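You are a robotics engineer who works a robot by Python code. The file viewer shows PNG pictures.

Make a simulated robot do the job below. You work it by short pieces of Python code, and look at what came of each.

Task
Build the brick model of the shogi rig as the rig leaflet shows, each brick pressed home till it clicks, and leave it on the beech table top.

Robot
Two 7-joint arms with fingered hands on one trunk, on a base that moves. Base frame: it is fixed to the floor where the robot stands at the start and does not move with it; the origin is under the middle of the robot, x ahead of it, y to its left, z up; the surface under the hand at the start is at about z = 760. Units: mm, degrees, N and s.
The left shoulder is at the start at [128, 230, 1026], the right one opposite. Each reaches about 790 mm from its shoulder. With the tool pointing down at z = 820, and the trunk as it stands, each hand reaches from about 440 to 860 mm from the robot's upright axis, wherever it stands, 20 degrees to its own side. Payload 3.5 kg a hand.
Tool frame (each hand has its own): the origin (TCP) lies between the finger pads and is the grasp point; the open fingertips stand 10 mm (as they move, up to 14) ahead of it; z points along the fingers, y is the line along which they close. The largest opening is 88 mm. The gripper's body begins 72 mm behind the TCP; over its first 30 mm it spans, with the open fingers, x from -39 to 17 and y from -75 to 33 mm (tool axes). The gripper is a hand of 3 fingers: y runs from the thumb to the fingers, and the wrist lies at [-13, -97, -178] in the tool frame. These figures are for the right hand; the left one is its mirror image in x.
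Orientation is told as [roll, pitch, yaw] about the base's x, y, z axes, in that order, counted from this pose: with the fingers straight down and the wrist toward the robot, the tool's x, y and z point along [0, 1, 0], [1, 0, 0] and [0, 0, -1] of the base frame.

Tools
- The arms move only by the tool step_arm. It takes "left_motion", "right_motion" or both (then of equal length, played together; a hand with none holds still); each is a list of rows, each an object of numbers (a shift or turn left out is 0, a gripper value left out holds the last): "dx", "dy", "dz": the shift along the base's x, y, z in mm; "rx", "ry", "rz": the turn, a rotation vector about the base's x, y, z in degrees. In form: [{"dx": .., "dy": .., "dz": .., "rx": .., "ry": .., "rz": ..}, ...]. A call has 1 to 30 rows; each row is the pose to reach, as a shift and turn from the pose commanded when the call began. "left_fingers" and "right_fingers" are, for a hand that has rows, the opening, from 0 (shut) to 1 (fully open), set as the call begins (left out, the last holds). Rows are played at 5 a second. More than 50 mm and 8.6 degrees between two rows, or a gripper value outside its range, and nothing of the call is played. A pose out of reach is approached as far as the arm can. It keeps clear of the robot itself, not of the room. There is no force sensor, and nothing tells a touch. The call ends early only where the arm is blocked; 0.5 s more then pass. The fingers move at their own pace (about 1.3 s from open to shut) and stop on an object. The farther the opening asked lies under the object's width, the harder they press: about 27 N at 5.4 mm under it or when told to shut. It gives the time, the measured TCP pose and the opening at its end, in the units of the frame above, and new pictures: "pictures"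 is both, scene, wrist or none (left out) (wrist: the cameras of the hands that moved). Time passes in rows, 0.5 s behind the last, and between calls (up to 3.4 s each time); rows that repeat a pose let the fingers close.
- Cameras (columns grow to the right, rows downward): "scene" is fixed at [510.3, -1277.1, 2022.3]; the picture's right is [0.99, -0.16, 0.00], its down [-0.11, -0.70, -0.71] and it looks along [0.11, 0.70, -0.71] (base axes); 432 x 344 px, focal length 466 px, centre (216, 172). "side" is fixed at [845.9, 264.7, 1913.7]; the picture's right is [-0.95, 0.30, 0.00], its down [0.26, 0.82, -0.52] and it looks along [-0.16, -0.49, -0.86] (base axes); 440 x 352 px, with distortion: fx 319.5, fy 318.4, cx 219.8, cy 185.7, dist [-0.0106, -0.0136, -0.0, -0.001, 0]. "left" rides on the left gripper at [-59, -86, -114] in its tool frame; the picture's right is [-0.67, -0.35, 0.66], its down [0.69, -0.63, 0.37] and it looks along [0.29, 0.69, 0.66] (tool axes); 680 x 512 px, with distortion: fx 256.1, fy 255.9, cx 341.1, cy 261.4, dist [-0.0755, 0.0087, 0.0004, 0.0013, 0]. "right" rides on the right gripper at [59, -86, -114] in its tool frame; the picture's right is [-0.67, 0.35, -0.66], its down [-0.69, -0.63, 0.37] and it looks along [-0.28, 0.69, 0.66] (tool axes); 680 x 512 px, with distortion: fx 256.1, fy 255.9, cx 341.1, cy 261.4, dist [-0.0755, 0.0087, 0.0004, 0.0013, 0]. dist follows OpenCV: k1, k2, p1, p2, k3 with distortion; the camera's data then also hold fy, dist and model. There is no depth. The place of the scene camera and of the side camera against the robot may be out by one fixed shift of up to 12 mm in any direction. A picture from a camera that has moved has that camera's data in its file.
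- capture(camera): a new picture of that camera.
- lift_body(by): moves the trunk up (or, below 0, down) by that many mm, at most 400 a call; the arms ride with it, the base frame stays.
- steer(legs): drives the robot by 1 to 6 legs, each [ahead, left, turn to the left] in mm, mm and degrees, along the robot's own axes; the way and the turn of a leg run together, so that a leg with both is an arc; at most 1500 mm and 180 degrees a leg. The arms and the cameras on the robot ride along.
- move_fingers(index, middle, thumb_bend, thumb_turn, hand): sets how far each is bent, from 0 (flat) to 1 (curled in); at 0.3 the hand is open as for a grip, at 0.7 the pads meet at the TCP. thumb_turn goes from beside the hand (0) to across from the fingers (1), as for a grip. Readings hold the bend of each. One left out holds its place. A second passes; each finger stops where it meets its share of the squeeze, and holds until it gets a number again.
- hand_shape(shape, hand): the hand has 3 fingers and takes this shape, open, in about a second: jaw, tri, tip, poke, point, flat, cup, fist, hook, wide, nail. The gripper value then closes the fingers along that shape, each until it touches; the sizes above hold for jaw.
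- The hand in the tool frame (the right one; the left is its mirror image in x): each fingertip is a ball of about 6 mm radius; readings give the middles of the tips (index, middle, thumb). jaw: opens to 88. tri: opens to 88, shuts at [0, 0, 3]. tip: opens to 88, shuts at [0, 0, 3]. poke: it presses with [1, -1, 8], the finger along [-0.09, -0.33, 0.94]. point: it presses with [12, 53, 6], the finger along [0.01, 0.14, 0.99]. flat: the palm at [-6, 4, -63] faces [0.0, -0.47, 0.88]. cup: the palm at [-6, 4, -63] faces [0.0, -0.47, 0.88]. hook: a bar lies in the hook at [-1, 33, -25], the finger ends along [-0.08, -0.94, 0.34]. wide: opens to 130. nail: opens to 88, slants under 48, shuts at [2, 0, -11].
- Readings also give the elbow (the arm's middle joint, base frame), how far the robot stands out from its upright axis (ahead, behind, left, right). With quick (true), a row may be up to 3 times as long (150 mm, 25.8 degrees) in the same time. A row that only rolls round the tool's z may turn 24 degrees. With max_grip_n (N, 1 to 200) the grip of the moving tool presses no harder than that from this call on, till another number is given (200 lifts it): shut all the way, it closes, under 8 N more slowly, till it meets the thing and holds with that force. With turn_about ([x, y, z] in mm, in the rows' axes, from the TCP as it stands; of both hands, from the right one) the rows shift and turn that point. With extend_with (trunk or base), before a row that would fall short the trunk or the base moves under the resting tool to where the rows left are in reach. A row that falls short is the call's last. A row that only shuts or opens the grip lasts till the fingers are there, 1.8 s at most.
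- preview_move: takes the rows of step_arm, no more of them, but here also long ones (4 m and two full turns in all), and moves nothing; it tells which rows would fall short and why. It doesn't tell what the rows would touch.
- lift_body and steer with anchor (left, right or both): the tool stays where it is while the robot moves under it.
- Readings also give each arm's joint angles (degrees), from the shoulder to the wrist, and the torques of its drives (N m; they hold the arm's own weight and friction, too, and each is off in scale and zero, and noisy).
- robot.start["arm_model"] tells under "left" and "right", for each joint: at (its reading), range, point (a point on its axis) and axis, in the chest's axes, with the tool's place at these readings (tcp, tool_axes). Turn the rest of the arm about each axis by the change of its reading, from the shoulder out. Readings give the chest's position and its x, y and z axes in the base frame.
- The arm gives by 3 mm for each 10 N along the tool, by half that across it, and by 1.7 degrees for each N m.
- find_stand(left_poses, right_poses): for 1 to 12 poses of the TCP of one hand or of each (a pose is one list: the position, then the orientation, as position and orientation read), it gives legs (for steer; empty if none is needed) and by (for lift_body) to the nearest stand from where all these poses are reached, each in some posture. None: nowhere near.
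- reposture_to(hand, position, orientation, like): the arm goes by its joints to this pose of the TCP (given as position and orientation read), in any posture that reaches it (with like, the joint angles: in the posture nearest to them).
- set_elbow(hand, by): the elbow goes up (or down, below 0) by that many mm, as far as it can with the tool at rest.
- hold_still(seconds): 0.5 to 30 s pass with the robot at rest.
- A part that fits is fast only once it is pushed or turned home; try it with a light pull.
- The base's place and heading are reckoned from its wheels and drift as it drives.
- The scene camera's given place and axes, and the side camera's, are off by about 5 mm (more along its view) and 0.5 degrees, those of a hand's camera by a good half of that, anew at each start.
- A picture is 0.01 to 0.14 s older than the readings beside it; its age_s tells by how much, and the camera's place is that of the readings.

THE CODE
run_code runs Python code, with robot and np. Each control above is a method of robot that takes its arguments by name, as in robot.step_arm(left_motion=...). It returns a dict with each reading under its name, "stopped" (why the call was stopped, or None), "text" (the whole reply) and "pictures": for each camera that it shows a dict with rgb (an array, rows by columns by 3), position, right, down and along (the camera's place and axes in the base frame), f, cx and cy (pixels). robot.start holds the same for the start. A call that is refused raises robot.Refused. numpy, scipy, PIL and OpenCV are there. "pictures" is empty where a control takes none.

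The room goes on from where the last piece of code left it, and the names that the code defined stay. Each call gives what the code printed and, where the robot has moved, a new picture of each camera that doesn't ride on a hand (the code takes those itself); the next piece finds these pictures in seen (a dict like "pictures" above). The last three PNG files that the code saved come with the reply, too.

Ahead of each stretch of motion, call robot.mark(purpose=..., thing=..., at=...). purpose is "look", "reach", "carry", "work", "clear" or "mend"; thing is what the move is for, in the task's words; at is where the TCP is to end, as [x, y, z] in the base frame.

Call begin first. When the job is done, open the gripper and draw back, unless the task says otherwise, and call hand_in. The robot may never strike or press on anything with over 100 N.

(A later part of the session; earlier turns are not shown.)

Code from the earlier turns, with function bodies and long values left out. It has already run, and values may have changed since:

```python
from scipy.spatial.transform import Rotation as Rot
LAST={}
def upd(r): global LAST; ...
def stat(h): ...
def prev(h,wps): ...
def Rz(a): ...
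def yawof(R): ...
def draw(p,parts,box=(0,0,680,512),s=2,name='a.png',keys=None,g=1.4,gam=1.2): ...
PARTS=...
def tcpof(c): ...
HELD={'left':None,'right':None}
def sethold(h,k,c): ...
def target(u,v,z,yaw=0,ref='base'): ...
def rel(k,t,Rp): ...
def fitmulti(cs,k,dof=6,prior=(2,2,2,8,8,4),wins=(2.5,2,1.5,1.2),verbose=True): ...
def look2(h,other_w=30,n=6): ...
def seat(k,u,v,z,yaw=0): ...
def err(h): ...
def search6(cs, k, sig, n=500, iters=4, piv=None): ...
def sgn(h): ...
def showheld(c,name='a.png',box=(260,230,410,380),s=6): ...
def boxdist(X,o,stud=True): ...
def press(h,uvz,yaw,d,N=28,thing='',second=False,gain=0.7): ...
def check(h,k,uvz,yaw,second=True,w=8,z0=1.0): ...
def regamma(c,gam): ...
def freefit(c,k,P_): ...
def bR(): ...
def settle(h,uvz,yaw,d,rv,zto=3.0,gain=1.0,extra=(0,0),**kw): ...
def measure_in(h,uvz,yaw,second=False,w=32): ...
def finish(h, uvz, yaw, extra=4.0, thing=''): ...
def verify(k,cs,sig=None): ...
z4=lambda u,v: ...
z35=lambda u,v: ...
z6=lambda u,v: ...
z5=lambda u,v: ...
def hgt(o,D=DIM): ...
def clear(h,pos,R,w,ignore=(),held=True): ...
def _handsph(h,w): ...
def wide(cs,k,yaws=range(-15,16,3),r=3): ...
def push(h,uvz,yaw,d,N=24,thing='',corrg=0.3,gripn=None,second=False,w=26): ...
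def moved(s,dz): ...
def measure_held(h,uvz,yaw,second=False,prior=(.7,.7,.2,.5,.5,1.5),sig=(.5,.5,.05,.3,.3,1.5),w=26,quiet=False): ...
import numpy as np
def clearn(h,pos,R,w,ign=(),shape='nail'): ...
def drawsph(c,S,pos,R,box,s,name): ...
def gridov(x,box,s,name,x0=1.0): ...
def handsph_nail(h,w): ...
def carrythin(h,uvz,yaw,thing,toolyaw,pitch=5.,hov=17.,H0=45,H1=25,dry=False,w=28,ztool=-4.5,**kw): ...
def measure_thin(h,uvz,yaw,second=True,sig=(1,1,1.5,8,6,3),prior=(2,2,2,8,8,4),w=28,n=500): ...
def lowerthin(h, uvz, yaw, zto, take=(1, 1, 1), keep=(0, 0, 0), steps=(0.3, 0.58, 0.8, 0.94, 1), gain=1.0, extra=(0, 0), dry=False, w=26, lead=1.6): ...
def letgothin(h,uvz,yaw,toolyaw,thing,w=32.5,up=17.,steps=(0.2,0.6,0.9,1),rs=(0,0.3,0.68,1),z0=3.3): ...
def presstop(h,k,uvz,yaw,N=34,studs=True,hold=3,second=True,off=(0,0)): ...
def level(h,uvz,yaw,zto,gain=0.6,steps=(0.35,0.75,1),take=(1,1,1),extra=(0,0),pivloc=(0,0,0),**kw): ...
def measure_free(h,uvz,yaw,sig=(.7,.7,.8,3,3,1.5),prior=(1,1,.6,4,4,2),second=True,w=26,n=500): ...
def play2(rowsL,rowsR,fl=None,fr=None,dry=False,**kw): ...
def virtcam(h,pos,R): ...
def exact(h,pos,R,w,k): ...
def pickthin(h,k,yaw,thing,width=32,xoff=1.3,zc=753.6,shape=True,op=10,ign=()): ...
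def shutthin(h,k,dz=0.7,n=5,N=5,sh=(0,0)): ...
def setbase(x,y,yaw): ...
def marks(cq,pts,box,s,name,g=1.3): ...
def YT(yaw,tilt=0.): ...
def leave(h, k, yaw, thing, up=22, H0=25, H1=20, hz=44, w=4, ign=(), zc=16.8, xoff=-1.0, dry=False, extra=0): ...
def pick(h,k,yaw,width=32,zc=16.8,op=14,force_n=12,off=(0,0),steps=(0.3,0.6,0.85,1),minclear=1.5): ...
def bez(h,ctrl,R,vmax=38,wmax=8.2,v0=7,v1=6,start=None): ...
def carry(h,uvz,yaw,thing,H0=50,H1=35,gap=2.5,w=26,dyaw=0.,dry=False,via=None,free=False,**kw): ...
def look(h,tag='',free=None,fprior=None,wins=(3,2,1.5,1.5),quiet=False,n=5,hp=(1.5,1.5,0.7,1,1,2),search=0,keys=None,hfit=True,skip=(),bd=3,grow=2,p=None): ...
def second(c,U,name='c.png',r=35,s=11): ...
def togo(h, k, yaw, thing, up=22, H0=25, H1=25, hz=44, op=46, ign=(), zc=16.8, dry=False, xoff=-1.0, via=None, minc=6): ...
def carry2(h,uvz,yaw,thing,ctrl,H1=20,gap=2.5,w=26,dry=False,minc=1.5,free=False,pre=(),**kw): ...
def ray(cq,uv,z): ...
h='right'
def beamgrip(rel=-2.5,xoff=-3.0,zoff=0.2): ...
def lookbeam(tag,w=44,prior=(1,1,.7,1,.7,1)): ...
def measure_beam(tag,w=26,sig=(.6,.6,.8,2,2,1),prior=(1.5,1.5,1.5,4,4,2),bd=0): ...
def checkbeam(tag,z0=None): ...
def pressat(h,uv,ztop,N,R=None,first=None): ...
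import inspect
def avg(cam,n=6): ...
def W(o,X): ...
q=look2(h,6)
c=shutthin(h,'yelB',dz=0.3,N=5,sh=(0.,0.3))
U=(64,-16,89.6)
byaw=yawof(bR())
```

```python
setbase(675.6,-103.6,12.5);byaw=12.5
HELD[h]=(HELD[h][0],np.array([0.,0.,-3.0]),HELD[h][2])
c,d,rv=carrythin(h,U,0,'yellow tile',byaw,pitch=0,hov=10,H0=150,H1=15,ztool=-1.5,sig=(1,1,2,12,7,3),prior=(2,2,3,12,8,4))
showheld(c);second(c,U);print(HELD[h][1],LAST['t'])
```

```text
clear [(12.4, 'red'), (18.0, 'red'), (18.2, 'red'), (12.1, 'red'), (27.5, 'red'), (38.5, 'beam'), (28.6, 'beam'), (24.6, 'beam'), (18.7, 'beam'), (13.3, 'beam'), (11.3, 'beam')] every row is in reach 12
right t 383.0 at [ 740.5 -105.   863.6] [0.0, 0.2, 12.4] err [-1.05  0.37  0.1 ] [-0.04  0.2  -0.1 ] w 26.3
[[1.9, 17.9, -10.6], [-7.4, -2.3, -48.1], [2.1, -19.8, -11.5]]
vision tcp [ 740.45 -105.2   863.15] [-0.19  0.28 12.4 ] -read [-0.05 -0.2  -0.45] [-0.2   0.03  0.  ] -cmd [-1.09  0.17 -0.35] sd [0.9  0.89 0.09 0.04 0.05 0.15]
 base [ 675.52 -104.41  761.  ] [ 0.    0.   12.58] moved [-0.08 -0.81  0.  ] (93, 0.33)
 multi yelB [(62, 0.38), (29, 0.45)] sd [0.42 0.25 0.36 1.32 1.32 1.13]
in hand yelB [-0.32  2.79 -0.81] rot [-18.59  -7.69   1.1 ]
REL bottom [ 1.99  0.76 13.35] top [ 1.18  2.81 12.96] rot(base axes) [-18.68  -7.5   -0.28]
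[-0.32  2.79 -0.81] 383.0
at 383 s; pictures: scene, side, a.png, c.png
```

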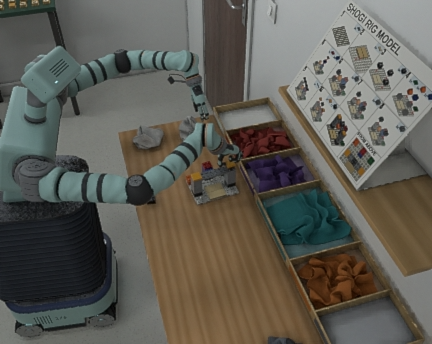

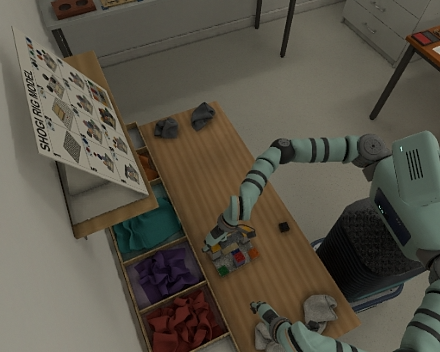

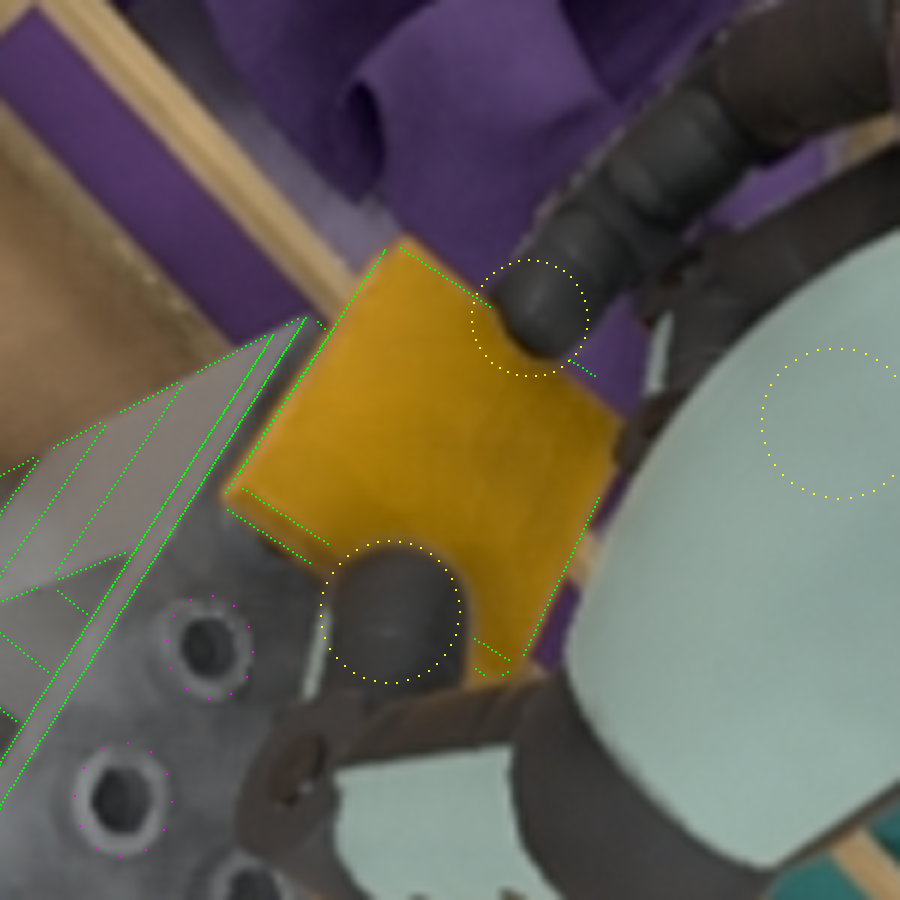

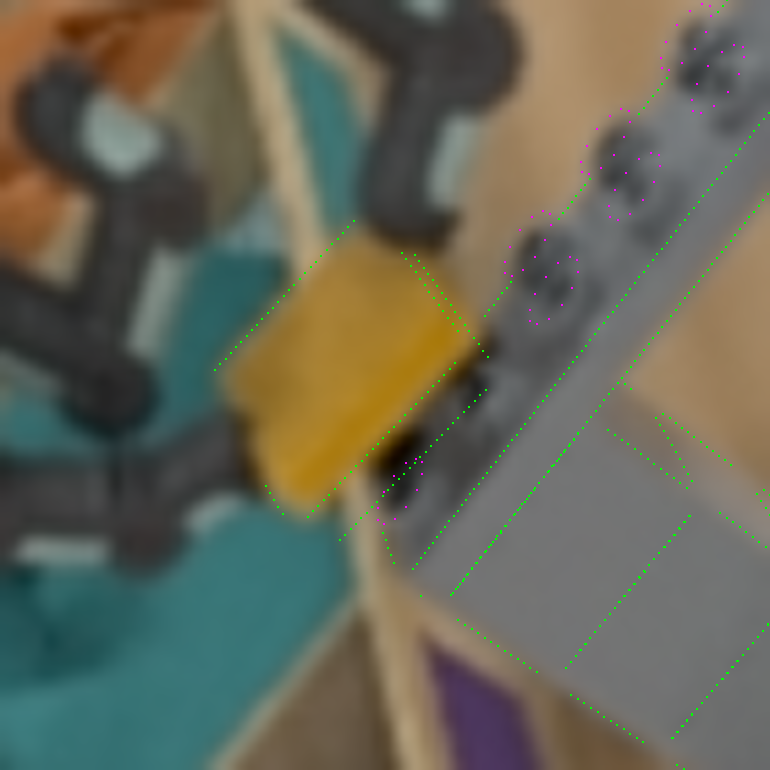

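```python
cs=[c,c['second']];k='yelB';pos,Rv=tcpof(c);tt,Rp=target(*U)
res=[]
for z0,a,b in((-3,-8,-7),(-3,-13,-7),(-2.5,-16,-9),(-4,-8,-4),(-2,-12,-10)):
    Rk=Rot.from_rotvec(bR()@[a,b,1.5],degrees=True).as_matrix()@Rp
    PARTS[k].update(t=pos+Rv@[-0.5,0.5,z0],R=Rk)
    search6(cs,k,(.8,.8,.8,3,3,2),n=400,iters=4);fitmulti(cs,k,prior=(2,2,2,6,6,4))
    o=PARTS[k];d,_=rel(k,tt,bR());rv=bR().T@Rot.from_matrix(o['R']@Rp.T).as_rotvec(degrees=True)
    print(d,rv,Rv.T@(o['t']-pos));res.append((o['t'].copy(),o['R'].copy()))
PARTS[k].update(t=res[0][0],R=res[0][1])
showheld(c);second(c,U)
```

```text
multi yelB [(60, 0.2), (25, 0.36)] sd [0.37 0.23 0.35 1.05 0.89 0.85]
[-0.8   2.46 15.8 ] [-7.2  -5.85  0.09] [ 1.36 -0.03 -3.25]
 multi yelB [(62, 0.37), (26, 0.5)] sd [0.43 0.25 0.38 1.36 1.28 1.13]
[ 2.01  0.77 13.41] [-18.65  -7.86  -0.27] [-0.31  2.81 -0.86]
 multi yelB [(62, 0.37), (26, 0.48)] sd [0.43 0.25 0.38 1.36 1.28 1.13]
[ 2.02  0.77 13.41] [-18.67  -7.86  -0.21] [-0.31  2.82 -0.87]
 multi yelB [(59, 0.17), (25, 0.28)] sd [0.36 0.23 0.35 1.03 0.88 0.84]
[-0.76  2.42 15.75] [-6.99 -5.91  0.2 ] [ 1.33  0.02 -3.2 ]
 multi yelB [(62, 0.4), (28, 0.48)] sd [0.42 0.25 0.36 1.3  1.27 1.12]
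[ 2.03  0.77 13.38] [-18.61  -7.78  -0.21] [-0.31  2.82 -0.84]
at 383 s; pictures: a.png, c.png
```

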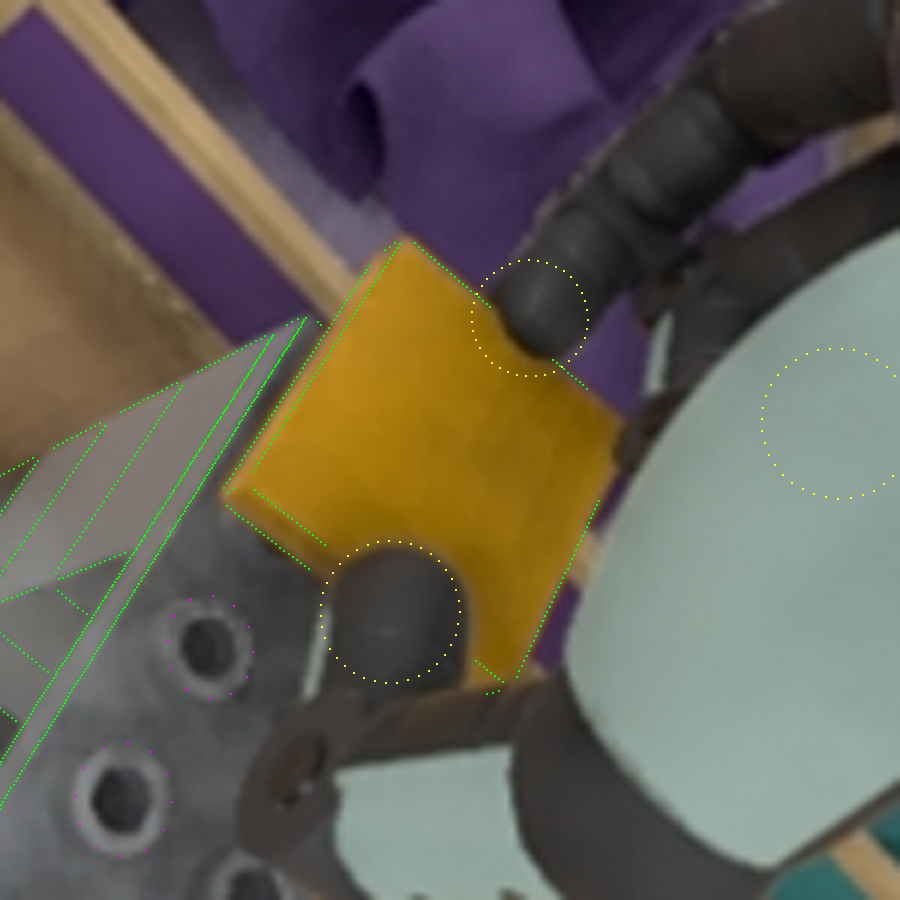

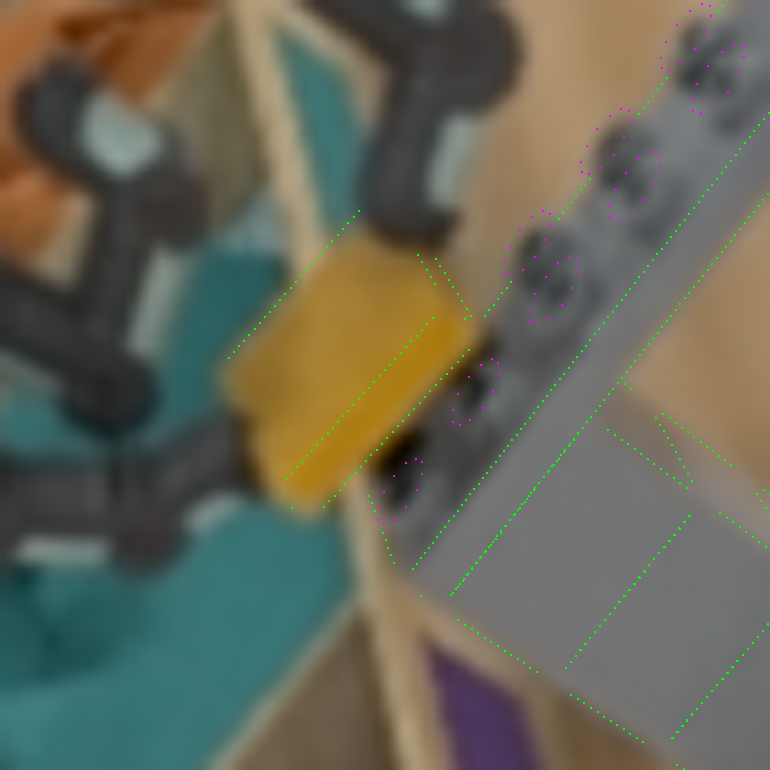

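```python
sethold(h,k,c)
rows=lowerthin(h,U,0,5.2,gain=0.8,dry=True)
if 'every row' in prev(h,rows):
    lowerthin(h,U,0,5.2,gain=0.8)
    c,d,rv=measure_thin(h,U,0,sig=(.7,.7,.7,2.5,2.5,2))
    showheld(c);second(c,U);print(HELD[h][1],LAST['t'])
```

```text
in hand yelB [ 1.36 -0.03 -3.25] rot [-7.04 -6.11  0.62]
turn [ 5.75  7.28 -0.09] shift [  1.7   -2.29 -10.51] [(10.1, 'beam'), (6.4, 'beam'), (4.2, 'beam'), (2.8, 'beam'), (2.3, 'beam')] every row is in reach
turn [ 5.75  7.28 -0.09] shift [  1.7   -2.29 -10.51] [(10.1, 'beam'), (6.4, 'beam'), (4.2, 'beam'), (2.8, 'beam'), (2.3, 'beam')] every row is in reach
right t 384.2 at [ 742.4 -106.5  853.4] [7.1, 5.9, 12.8] err [0.38 0.19 0.63] [-0.12  0.03  0.03] w 26.3
F [ 0.43 -0.01 -0.18] [[0.9, 19.1, -10.9], [-7.4, -2.3, -48.1], [0.5, -20.9, -10.3]]
vision tcp [ 742.48 -106.54  853.29] [ 7.07  5.87 12.8 ] -read [ 0.08 -0.04 -0.11] [-0.02 -0.04  0.  ] -cmd [0.46 0.15 0.52] sd [0.9  0.89 0.1  0.05 0.04 0.15]
 base [ 676.06 -103.42  761.  ] [ 0.    0.   12.47] moved [0.54 1.   0.  ] (101, 0.27)
 multi yelB [(60, 0.16), (20, 0.33)] sd [0.31 0.19 0.39 1.1  0.83 0.74]
in hand yelB [ 1.05  0.07 -3.18] rot [-7.19 -6.94  0.75]
REL bottom [ 0.58 -0.74  5.95] top [ 0.45 -0.73  5.95] rot(base axes) [-0.07 -1.11  0.21]
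[ 1.05  0.07 -3.18] 384.2
at 384 s; pictures: scene, side, a.png, c.png
```

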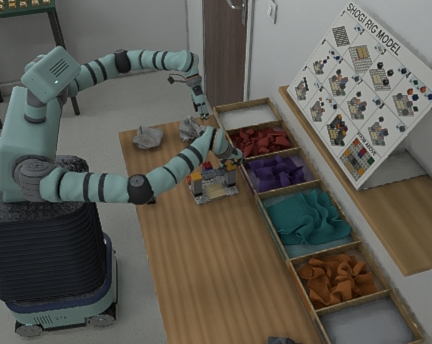

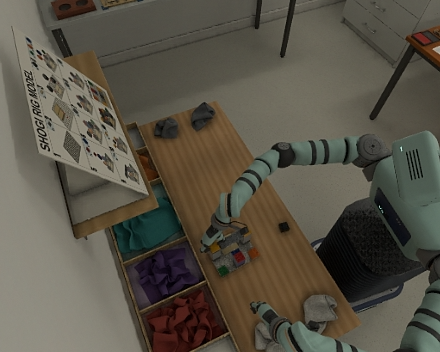

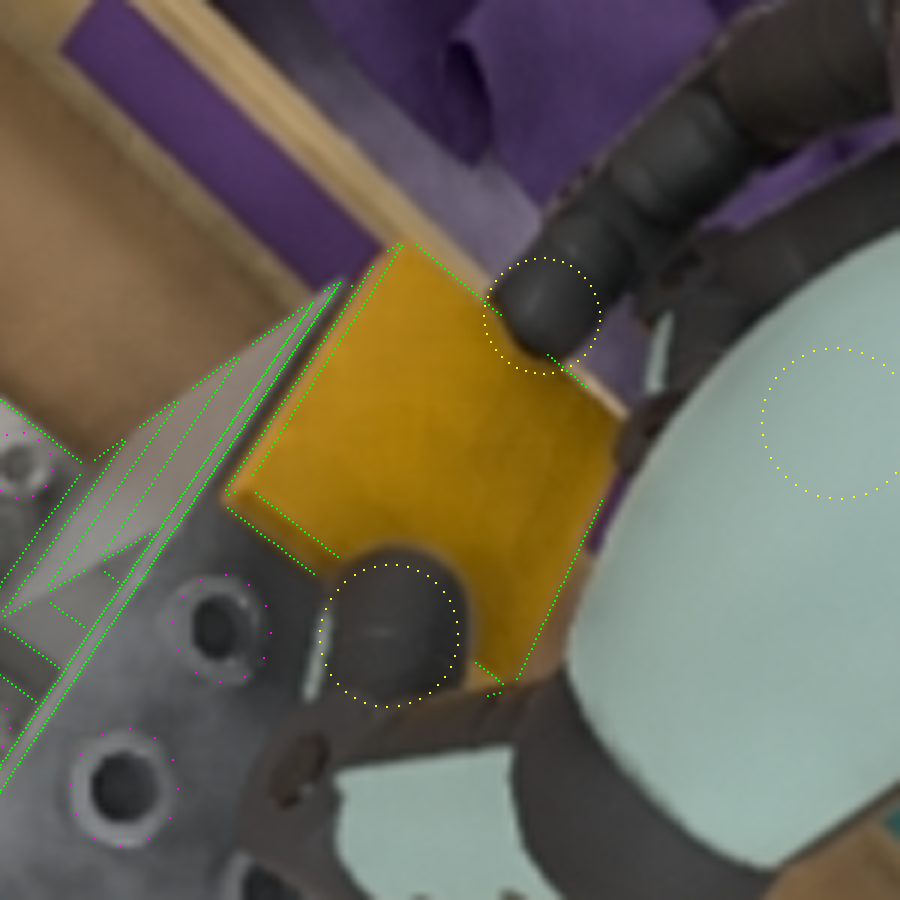

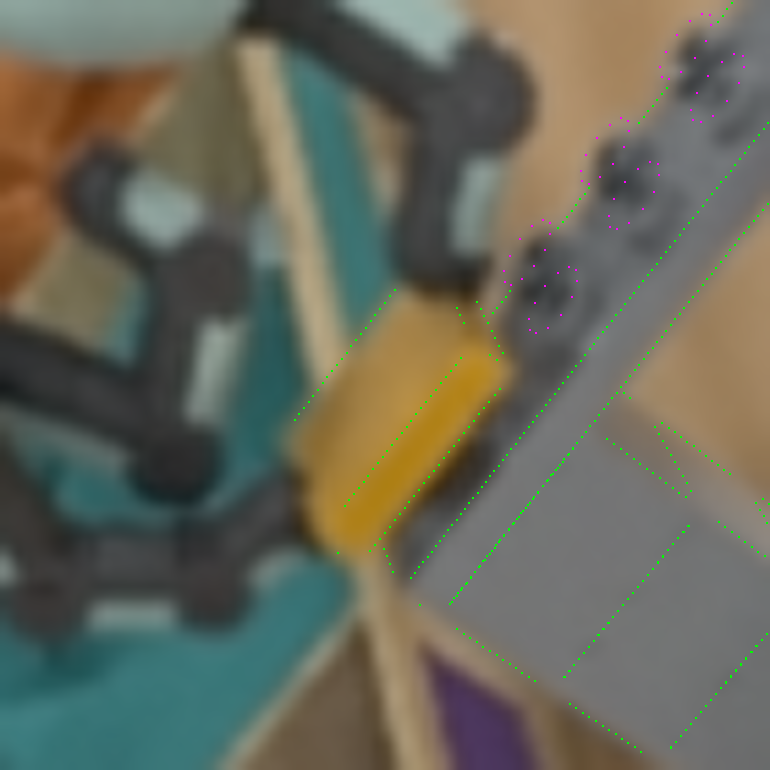

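```python
lowerthin(h,U,0,3.2,take=(0,0.5,0.5),gain=0.6,steps=(0.3,0.7,1),lead=2.5)
c,d,rv=measure_thin(h,U,0,sig=(.5,.5,.6,2,2,1.5))
showheld(c);second(c,U);print(HELD[h][1],LAST['t'])
```

```text
turn [-0.12  0.54 -0.11] shift [-0.36  0.37 -2.75] [(1.0, 'beam'), (-0.0, 'beam'), (-0.7, 'beam')] every row is in reach
right t 385.6 at [ 740.7 -107.2  850.2] [7.3, 6.4, 12.8] err [-0.86 -0.86  0.17] [0.09 0.01 0.12] w 26.1
F [1.73 1.69 1.96] [[0.9, 19.1, -10.9], [-7.4, -2.3, -48.1], [0.5, -20.9, -10.3]]
vision tcp [ 740.75 -107.3   850.63] [ 7.23  6.38 12.79] -read [ 0.05 -0.1   0.43] [-0.07 -0.04  0.  ] -cmd [-0.81 -0.96  0.6 ] sd [0.89 0.89 0.09 0.05 0.04 0.15]
 base [ 674.73 -105.12  761.  ] [ 0.    0.   12.45] moved [-1.34 -1.71  0.  ] (103, 0.23)
 multi yelB [(65, 0.38), (18, 0.22)] sd [0.35 0.2  0.48 1.39 0.86 0.87]
in hand yelB [ 1.45 -1.05 -4.46] rot [-10.2   -7.5   -0.52]
REL bottom [-0.53  0.51  4.73] top [-0.64  0.85  4.72] rot(base axes) [-3.08 -0.98 -1.15]
[ 1.45 -1.05 -4.46] 385.6
at 386 s; pictures: scene, side, a.png, c.png
```

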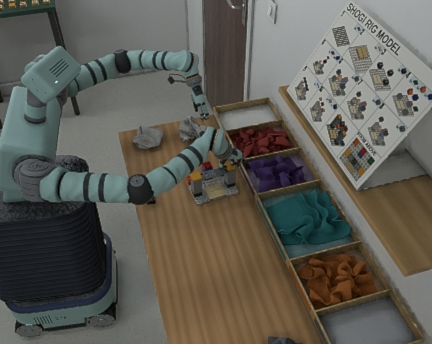

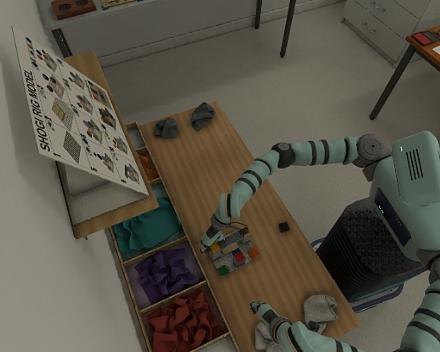

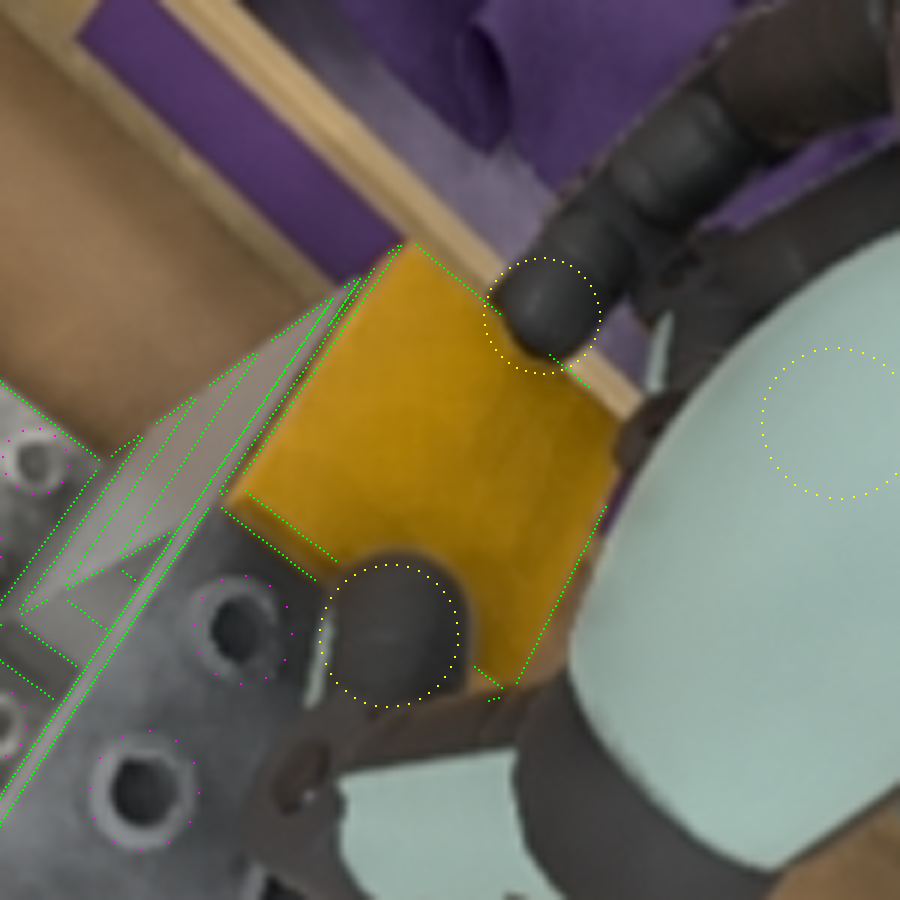

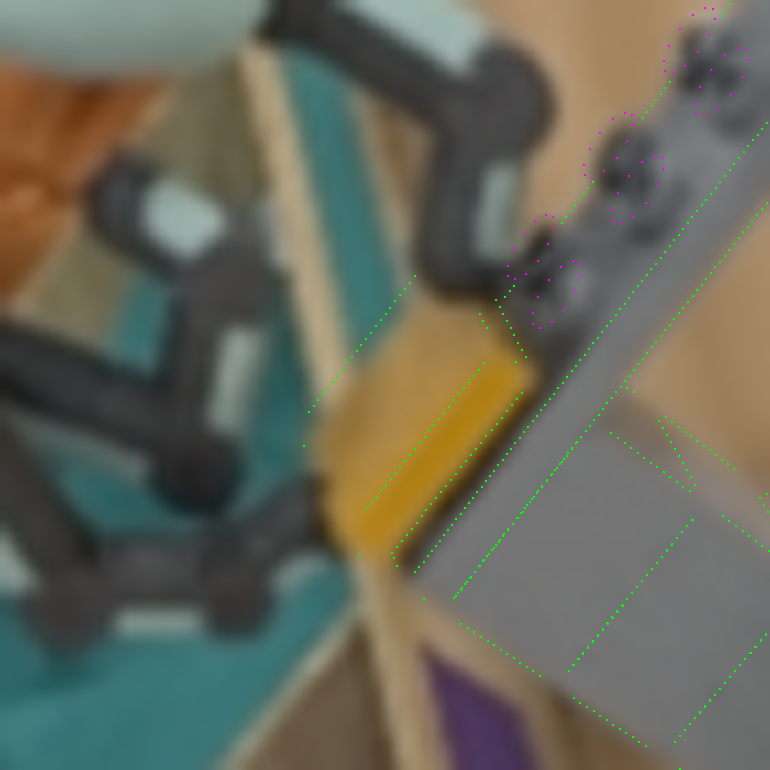

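```python
cs=[c,c['second']];pos,Rv=tcpof(c);tt,Rp=target(*U);res=[]
for z0,du,dv in((3.0,0,0),(3.4,0,0),(2.6,0,0),(3.2,0.5,-0.5),(3.2,-0.5,0.5)):
    PARTS[k].update(t=tt+bR()@[du,dv,z0],R=Rp.copy())
    fitmulti(cs,k,prior=(.7,.7,.7,1,1,1),wins=(1.5,1.2,1.2))
    o=PARTS[k];d,_=rel(k,tt,bR());rv=bR().T@Rot.from_matrix(o['R']@Rp.T).as_rotvec(degrees=True)
    print(d,rv,Rv.T@(o['t']-pos));res.append((o['t'].copy(),o['R'].copy()))
PARTS[k].update(t=res[0][0],R=res[0][1])
showheld(c);second(c,U)
```

```text
multi yelB [(62, 0.22), (20, 0.25)] sd [0.24 0.18 0.31 0.72 0.67 0.6 ]
[ 0.1  -0.12  3.43] [ 0.19 -0.76  0.2 ] [ 0.67 -0.28 -3.33]
 multi yelB [(62, 0.21), (20, 0.3)] sd [0.24 0.18 0.31 0.72 0.67 0.6 ]
[ 0.06 -0.07  3.53] [ 0.11 -0.76  0.19] [ 0.73 -0.33 -3.42]
 multi yelB [(61, 0.23), (21, 0.33)] sd [0.24 0.18 0.31 0.73 0.68 0.6 ]
[ 0.14 -0.16  3.33] [ 0.25 -0.75  0.19] [ 0.62 -0.23 -3.24]
 multi yelB [(60, 0.19), (20, 0.31)] sd [0.24 0.18 0.31 0.72 0.68 0.59]
[ 0.17 -0.17  3.36] [ 0.21 -0.84  0.22] [ 0.61 -0.2  -3.28]
 multi yelB [(61, 0.28), (20, 0.25)] sd [0.24 0.18 0.31 0.74 0.67 0.62]
[-0.02 -0.03  3.6 ] [ 0.14 -0.71  0.09] [ 0.78 -0.42 -3.47]
at 386 s; pictures: a.png, c.png
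```

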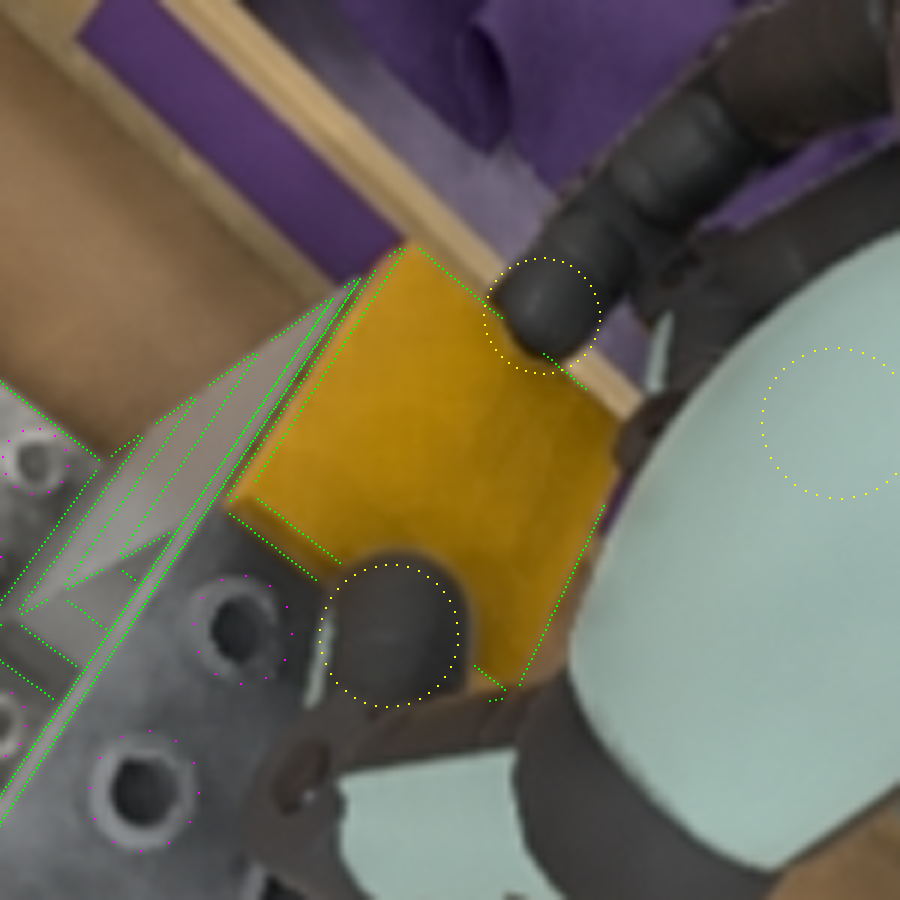

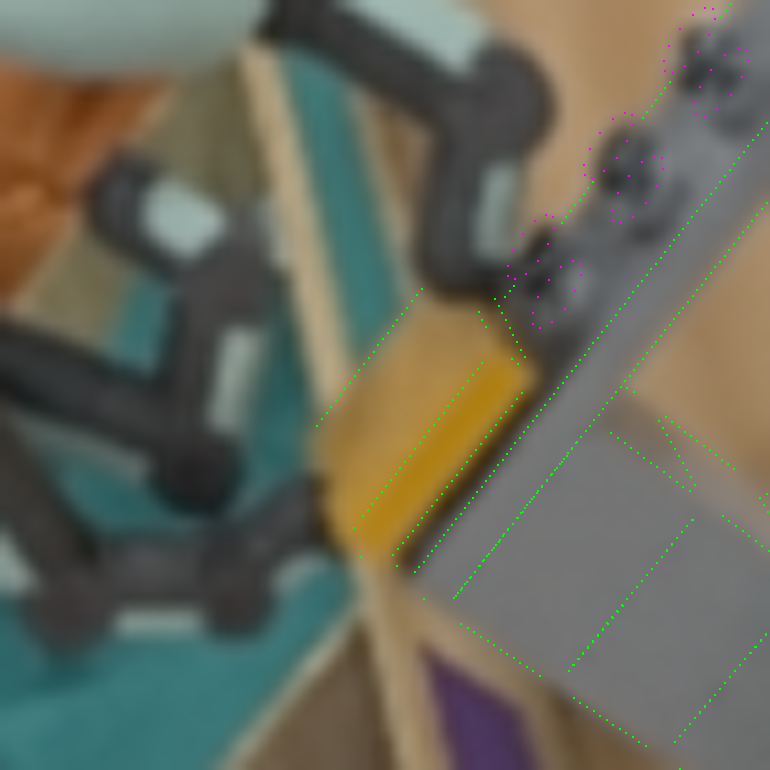

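```python
sethold(h,k,c);setbase(675.5,-104.2,12.45)
c,d,rv=letgothin(h,U,0,12.45,'yellow tile',w=33,up=15,steps=(0.03,0.25,0.62,0.9,1),rs=(0,0,0.3,0.68,1))
showheld(c);second(c,U)
```

```text
in hand yelB [ 0.67 -0.28 -3.33] rot [-7.08 -7.09  0.76]
[(2.6, 'beam'), (4.0, 'beam'), (7.8, 'beam'), (11.2, 'beam'), (11.6, 'beam')] [ 742.13 -107.72  861.6 ]
right t 387.9 at [ 743.  -107.3  861. ] [0.2, -0.1, 12.4] err [ 0.87  0.42 -0.6 ] [ 0.22 -0.05 -0.05] w 32.9
vision tcp [ 742.9  -107.36  861.64] [ 0.11 -0.03 12.4 ] -read [-0.1  -0.06  0.64] [-0.1   0.05  0.  ] -cmd [0.78 0.36 0.04] sd [0.9  0.89 0.08 0.04 0.05 0.15]
 base [ 675.47 -104.77  761.  ] [ 0.   0.  12.4] moved [-0.03 -0.57  0.  ] (94, 0.29)
 multi yelB [(69, 0.23), (27, 0.39)] sd [0.25 0.13 0.28 0.75 0.61 0.48]
rel [ 0.28 -0.2   3.31] [ 0.73 -2.07  0.25]
at 388 s; pictures: scene, side, a.png, c.png
```

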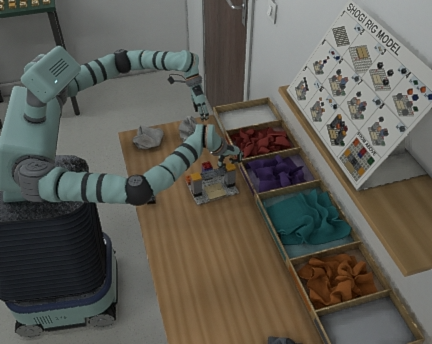

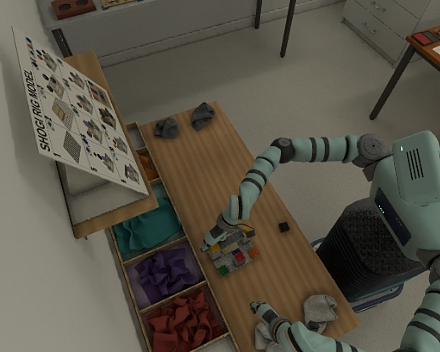

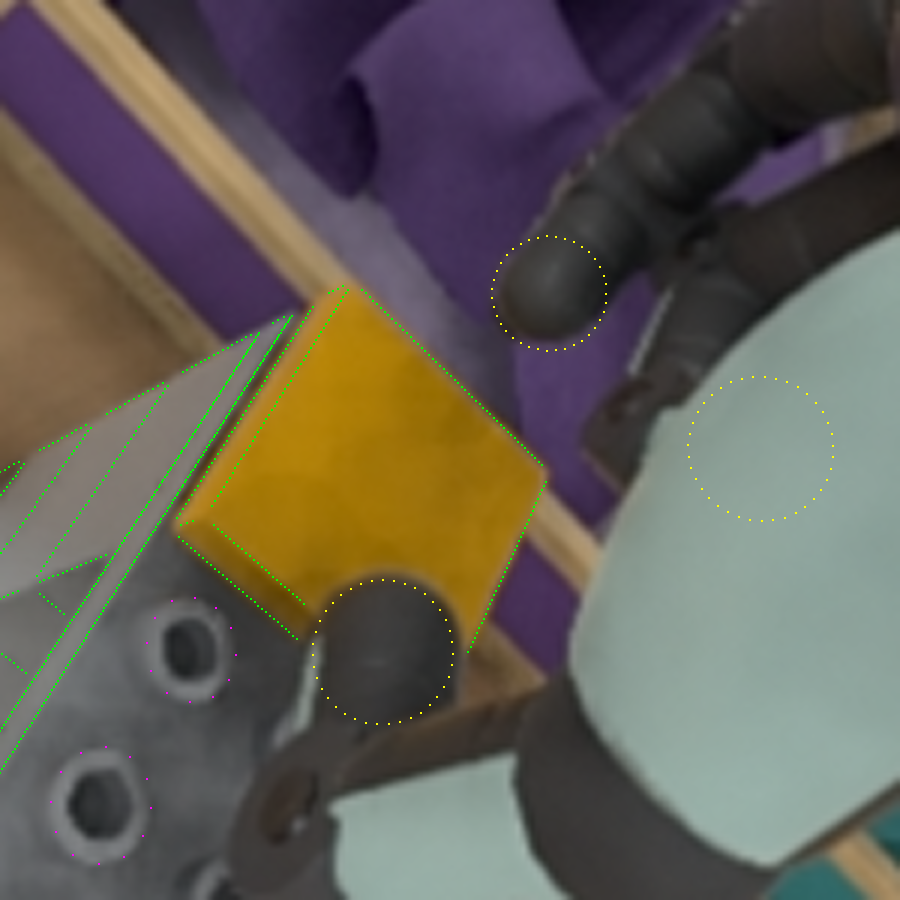

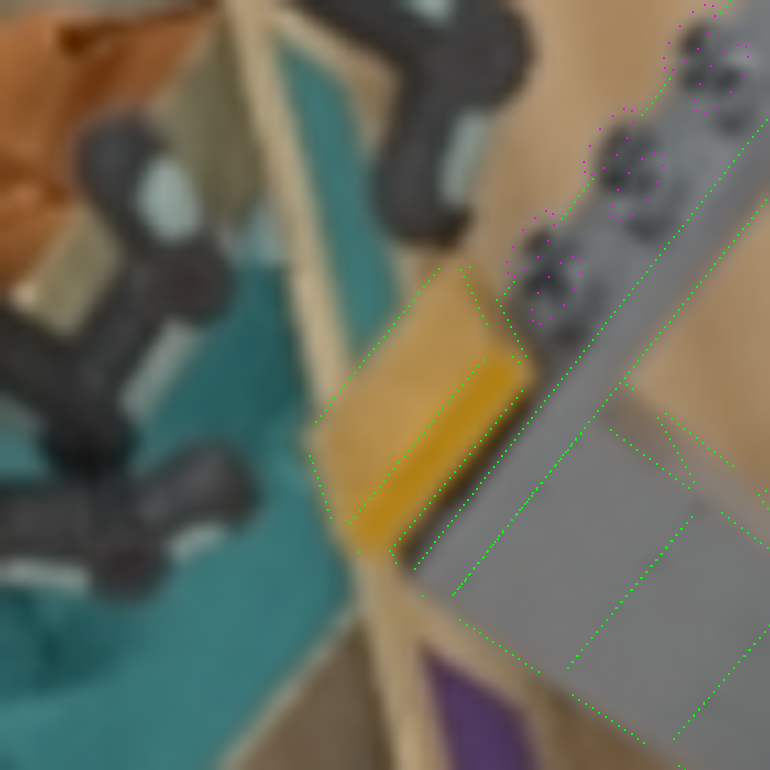

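```python
c,d,rv=presstop(h,'yelB',U,0,N=33,studs=False,hold=3,off=(0.3,0))
showheld(c);second(c,U)
```

```text
w 0.1 [[3.4, 1.7, -10.6], [-7.3, -3.7, -41.9], [0.6, -5.4, -11.7]] home tcp 851.0
right t 391.5 at [ 740.9 -106.5  849.6] [0.4, -0.7, 12.5] err [-1.09  1.96 10.49] [ 0.54 -0.6   0.05] w 0.1
F [ 0.33  2.3  31.8 ] [[3.4, 1.7, -10.6], [-7.0, -0.7, -49.3], [0.6, -5.4, -11.7]]
vision tcp [ 740.8  -106.45  850.37] [ 0.44 -0.67 12.5 ] -read [-0.1   0.05  0.77] [ 0.03  0.03 -0.  ] -cmd [-1.19  2.02 11.26] sd [0.9  0.89 0.08 0.04 0.04 0.15]
 base [ 674.08 -103.22  761.  ] [ 0.   0.  12.5] moved [-1.39  1.55  0.  ] (97, 0.3)
 multi yelB [(36, 0.16), (17, 0.19)] sd [0.33 0.17 0.33 0.77 0.81 0.61]
rel [ 0.45 -0.28 -0.45] [-0.4  -0.39  0.12]
at 392 s; pictures: scene, side, a.png, c.png
```

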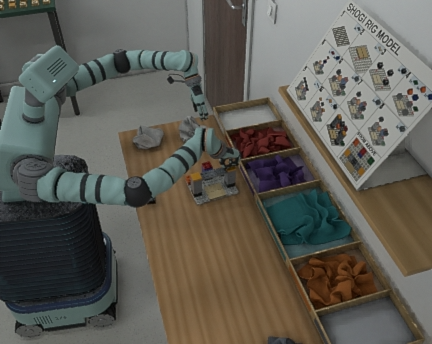

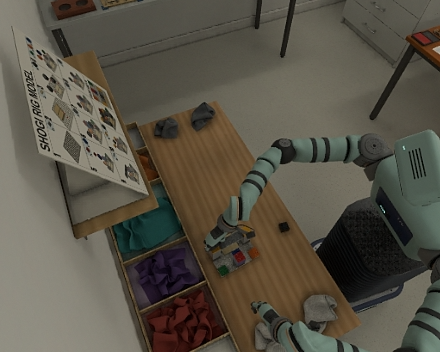

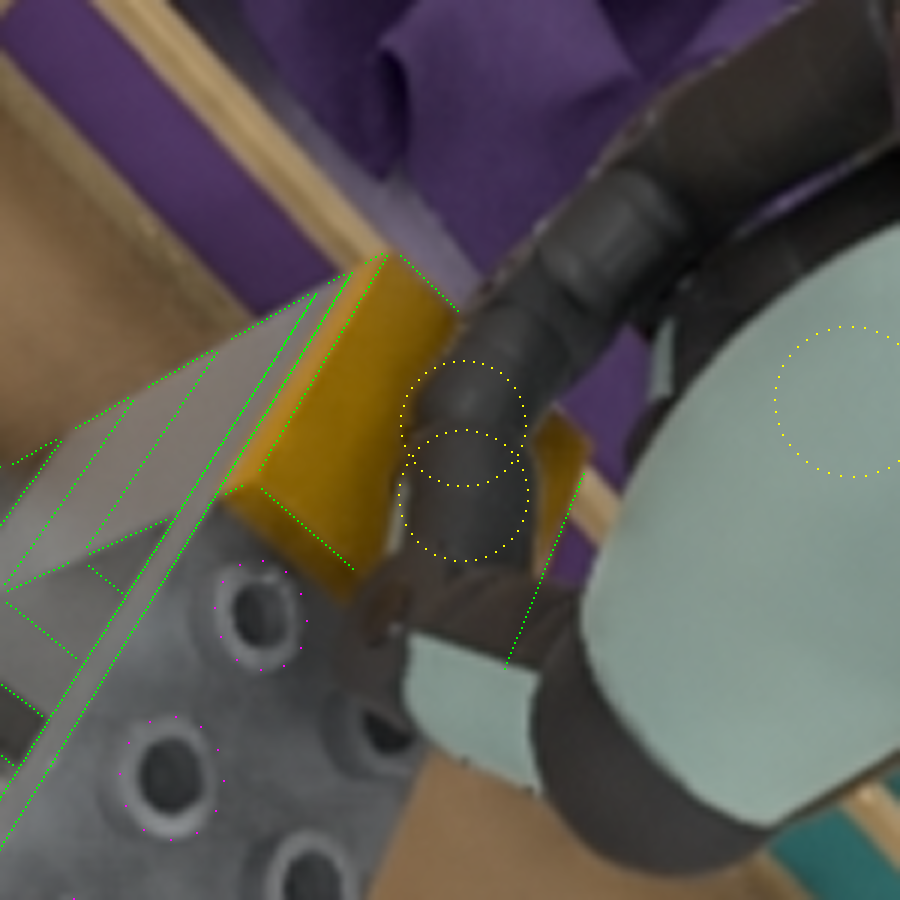

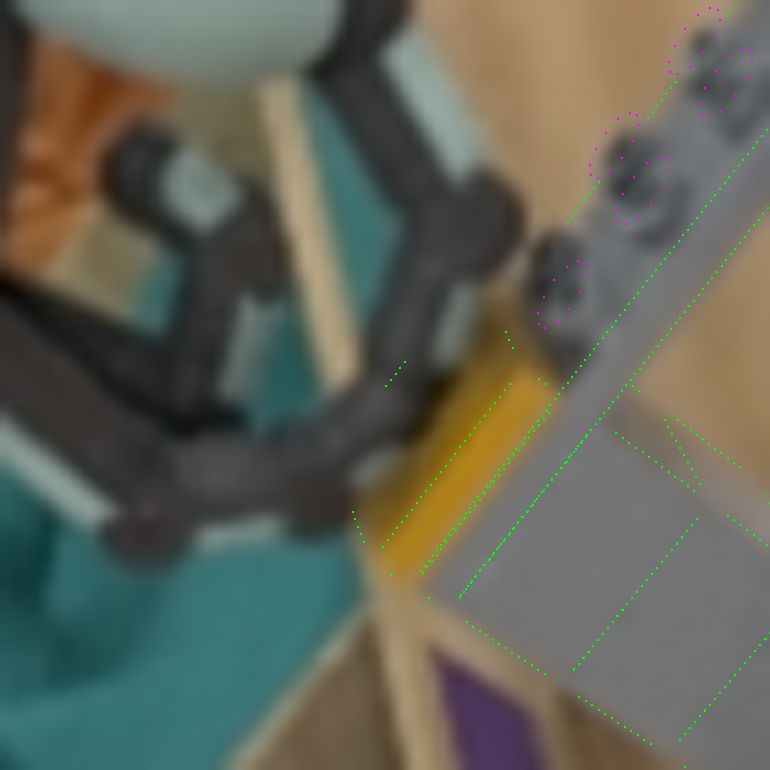

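```python
seat('yelB',*U);setbase(675.3,-103.8,12.5)
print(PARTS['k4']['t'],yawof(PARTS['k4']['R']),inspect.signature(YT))
rows=leave(h,'k4',-0.9,'black brick',up=22,H0=25,H1=70,hz=52,dry=True)
for p_,R_ in rows: print(np.round(p_,1),clear(h,p_,R_,4))
g=PARTS['k4']['t']+[0,0,16.8]
print(prev(h,[rows[-1],(g,YT(-0.9))]))
```

```text
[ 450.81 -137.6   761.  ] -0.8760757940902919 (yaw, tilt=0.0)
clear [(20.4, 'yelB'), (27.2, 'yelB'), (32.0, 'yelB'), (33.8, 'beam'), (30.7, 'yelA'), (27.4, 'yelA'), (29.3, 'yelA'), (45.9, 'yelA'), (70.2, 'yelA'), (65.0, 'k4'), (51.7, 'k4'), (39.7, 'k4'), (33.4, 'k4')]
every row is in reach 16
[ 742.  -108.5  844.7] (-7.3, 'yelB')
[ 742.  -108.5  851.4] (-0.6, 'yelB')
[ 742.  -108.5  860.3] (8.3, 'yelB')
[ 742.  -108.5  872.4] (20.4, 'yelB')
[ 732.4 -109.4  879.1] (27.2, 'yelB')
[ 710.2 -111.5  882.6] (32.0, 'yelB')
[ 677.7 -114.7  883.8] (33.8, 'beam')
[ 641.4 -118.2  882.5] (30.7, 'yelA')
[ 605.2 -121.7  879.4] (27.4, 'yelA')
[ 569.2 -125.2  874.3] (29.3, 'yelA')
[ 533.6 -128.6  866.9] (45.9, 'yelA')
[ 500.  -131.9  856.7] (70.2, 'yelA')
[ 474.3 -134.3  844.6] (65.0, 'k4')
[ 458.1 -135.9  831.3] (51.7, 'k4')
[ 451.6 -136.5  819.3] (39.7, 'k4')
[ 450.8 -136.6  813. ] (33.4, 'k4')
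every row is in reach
at 392 s; pictures: scene, side
```

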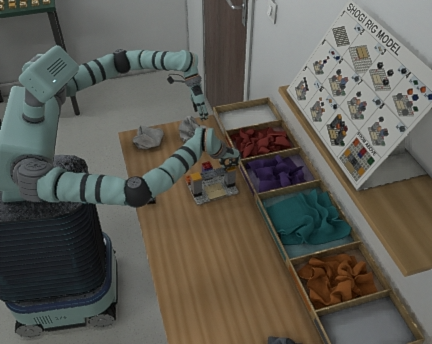

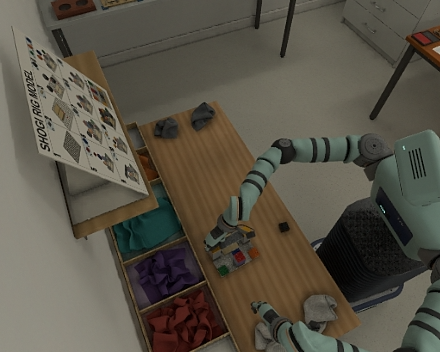

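```python
c=leave(h,'k4',-0.9,'black brick',up=22,H0=25,H1=70,hz=52)
upd(robot.hand_shape(shape='jaw',hand=h));stat(h)
c=look(h,'over k4',free={'k4':3});print(PARTS['k4']['t'],yawof(PARTS['k4']['R']),c['fit'].get('k4'))
draw(c,PARTS,(0,0,680,512),2,'a.png')
```

```text
clear [(20.4, 'yelB'), (27.2, 'yelB'), (32.0, 'yelB'), (33.8, 'beam'), (30.7, 'yelA'), (27.4, 'yelA'), (29.3, 'yelA'), (45.9, 'yelA'), (70.2, 'yelA'), (65.0, 'k4'), (51.7, 'k4'), (39.7, 'k4'), (33.4, 'k4')]
every row is in reach 16
right t 395.9 at [ 450.4 -138.3  814.6] [-0.1, 0.0, -0.8] err [-0.42 -1.7   1.6 ] [-0.1  0.   0.1] w 0.1
vision tcp [ 449.53 -138.9   815.18] [-0.07 -0.06 -0.86] -read [-0.87 -0.6   0.58] [ 0.03 -0.06 -0.06] -cmd [-1.29 -2.3   2.18] sd [0.51 0.67 0.35 0.08 0.06 0.11]
 base [ 675.52 -103.67  761.  ] [ 0.    0.   12.43] moved [0.22 0.13 0.  ] (129, 0.58)
k4 [ 451.49 -136.55  761.  ] -0.931655341087765 (104, 0.14)
right t 396.8 at [ 449.5 -138.6  815. ] [0.0, 0.0, -0.8] err [-1.32 -2.    2.  ] [ 0.  -0.   0.1] w 79.9
vision tcp [ 449.79 -138.86  814.61] [-0.   -0.02 -0.83] -read [ 0.29 -0.26 -0.39] [-0.   -0.02 -0.03] -cmd [-1.03 -2.26  1.61] sd [0.51 0.67 0.35 0.08 0.07 0.11]
 base [ 675.46 -103.61  761.  ] [ 0.    0.   12.45] moved [-0.07  0.05  0.  ] (124, 0.54)
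[ 451.42 -136.6   761.  ] -0.9185629922084906 (104, 0.12)
at 397 s; pictures: scene, side, a.png
```

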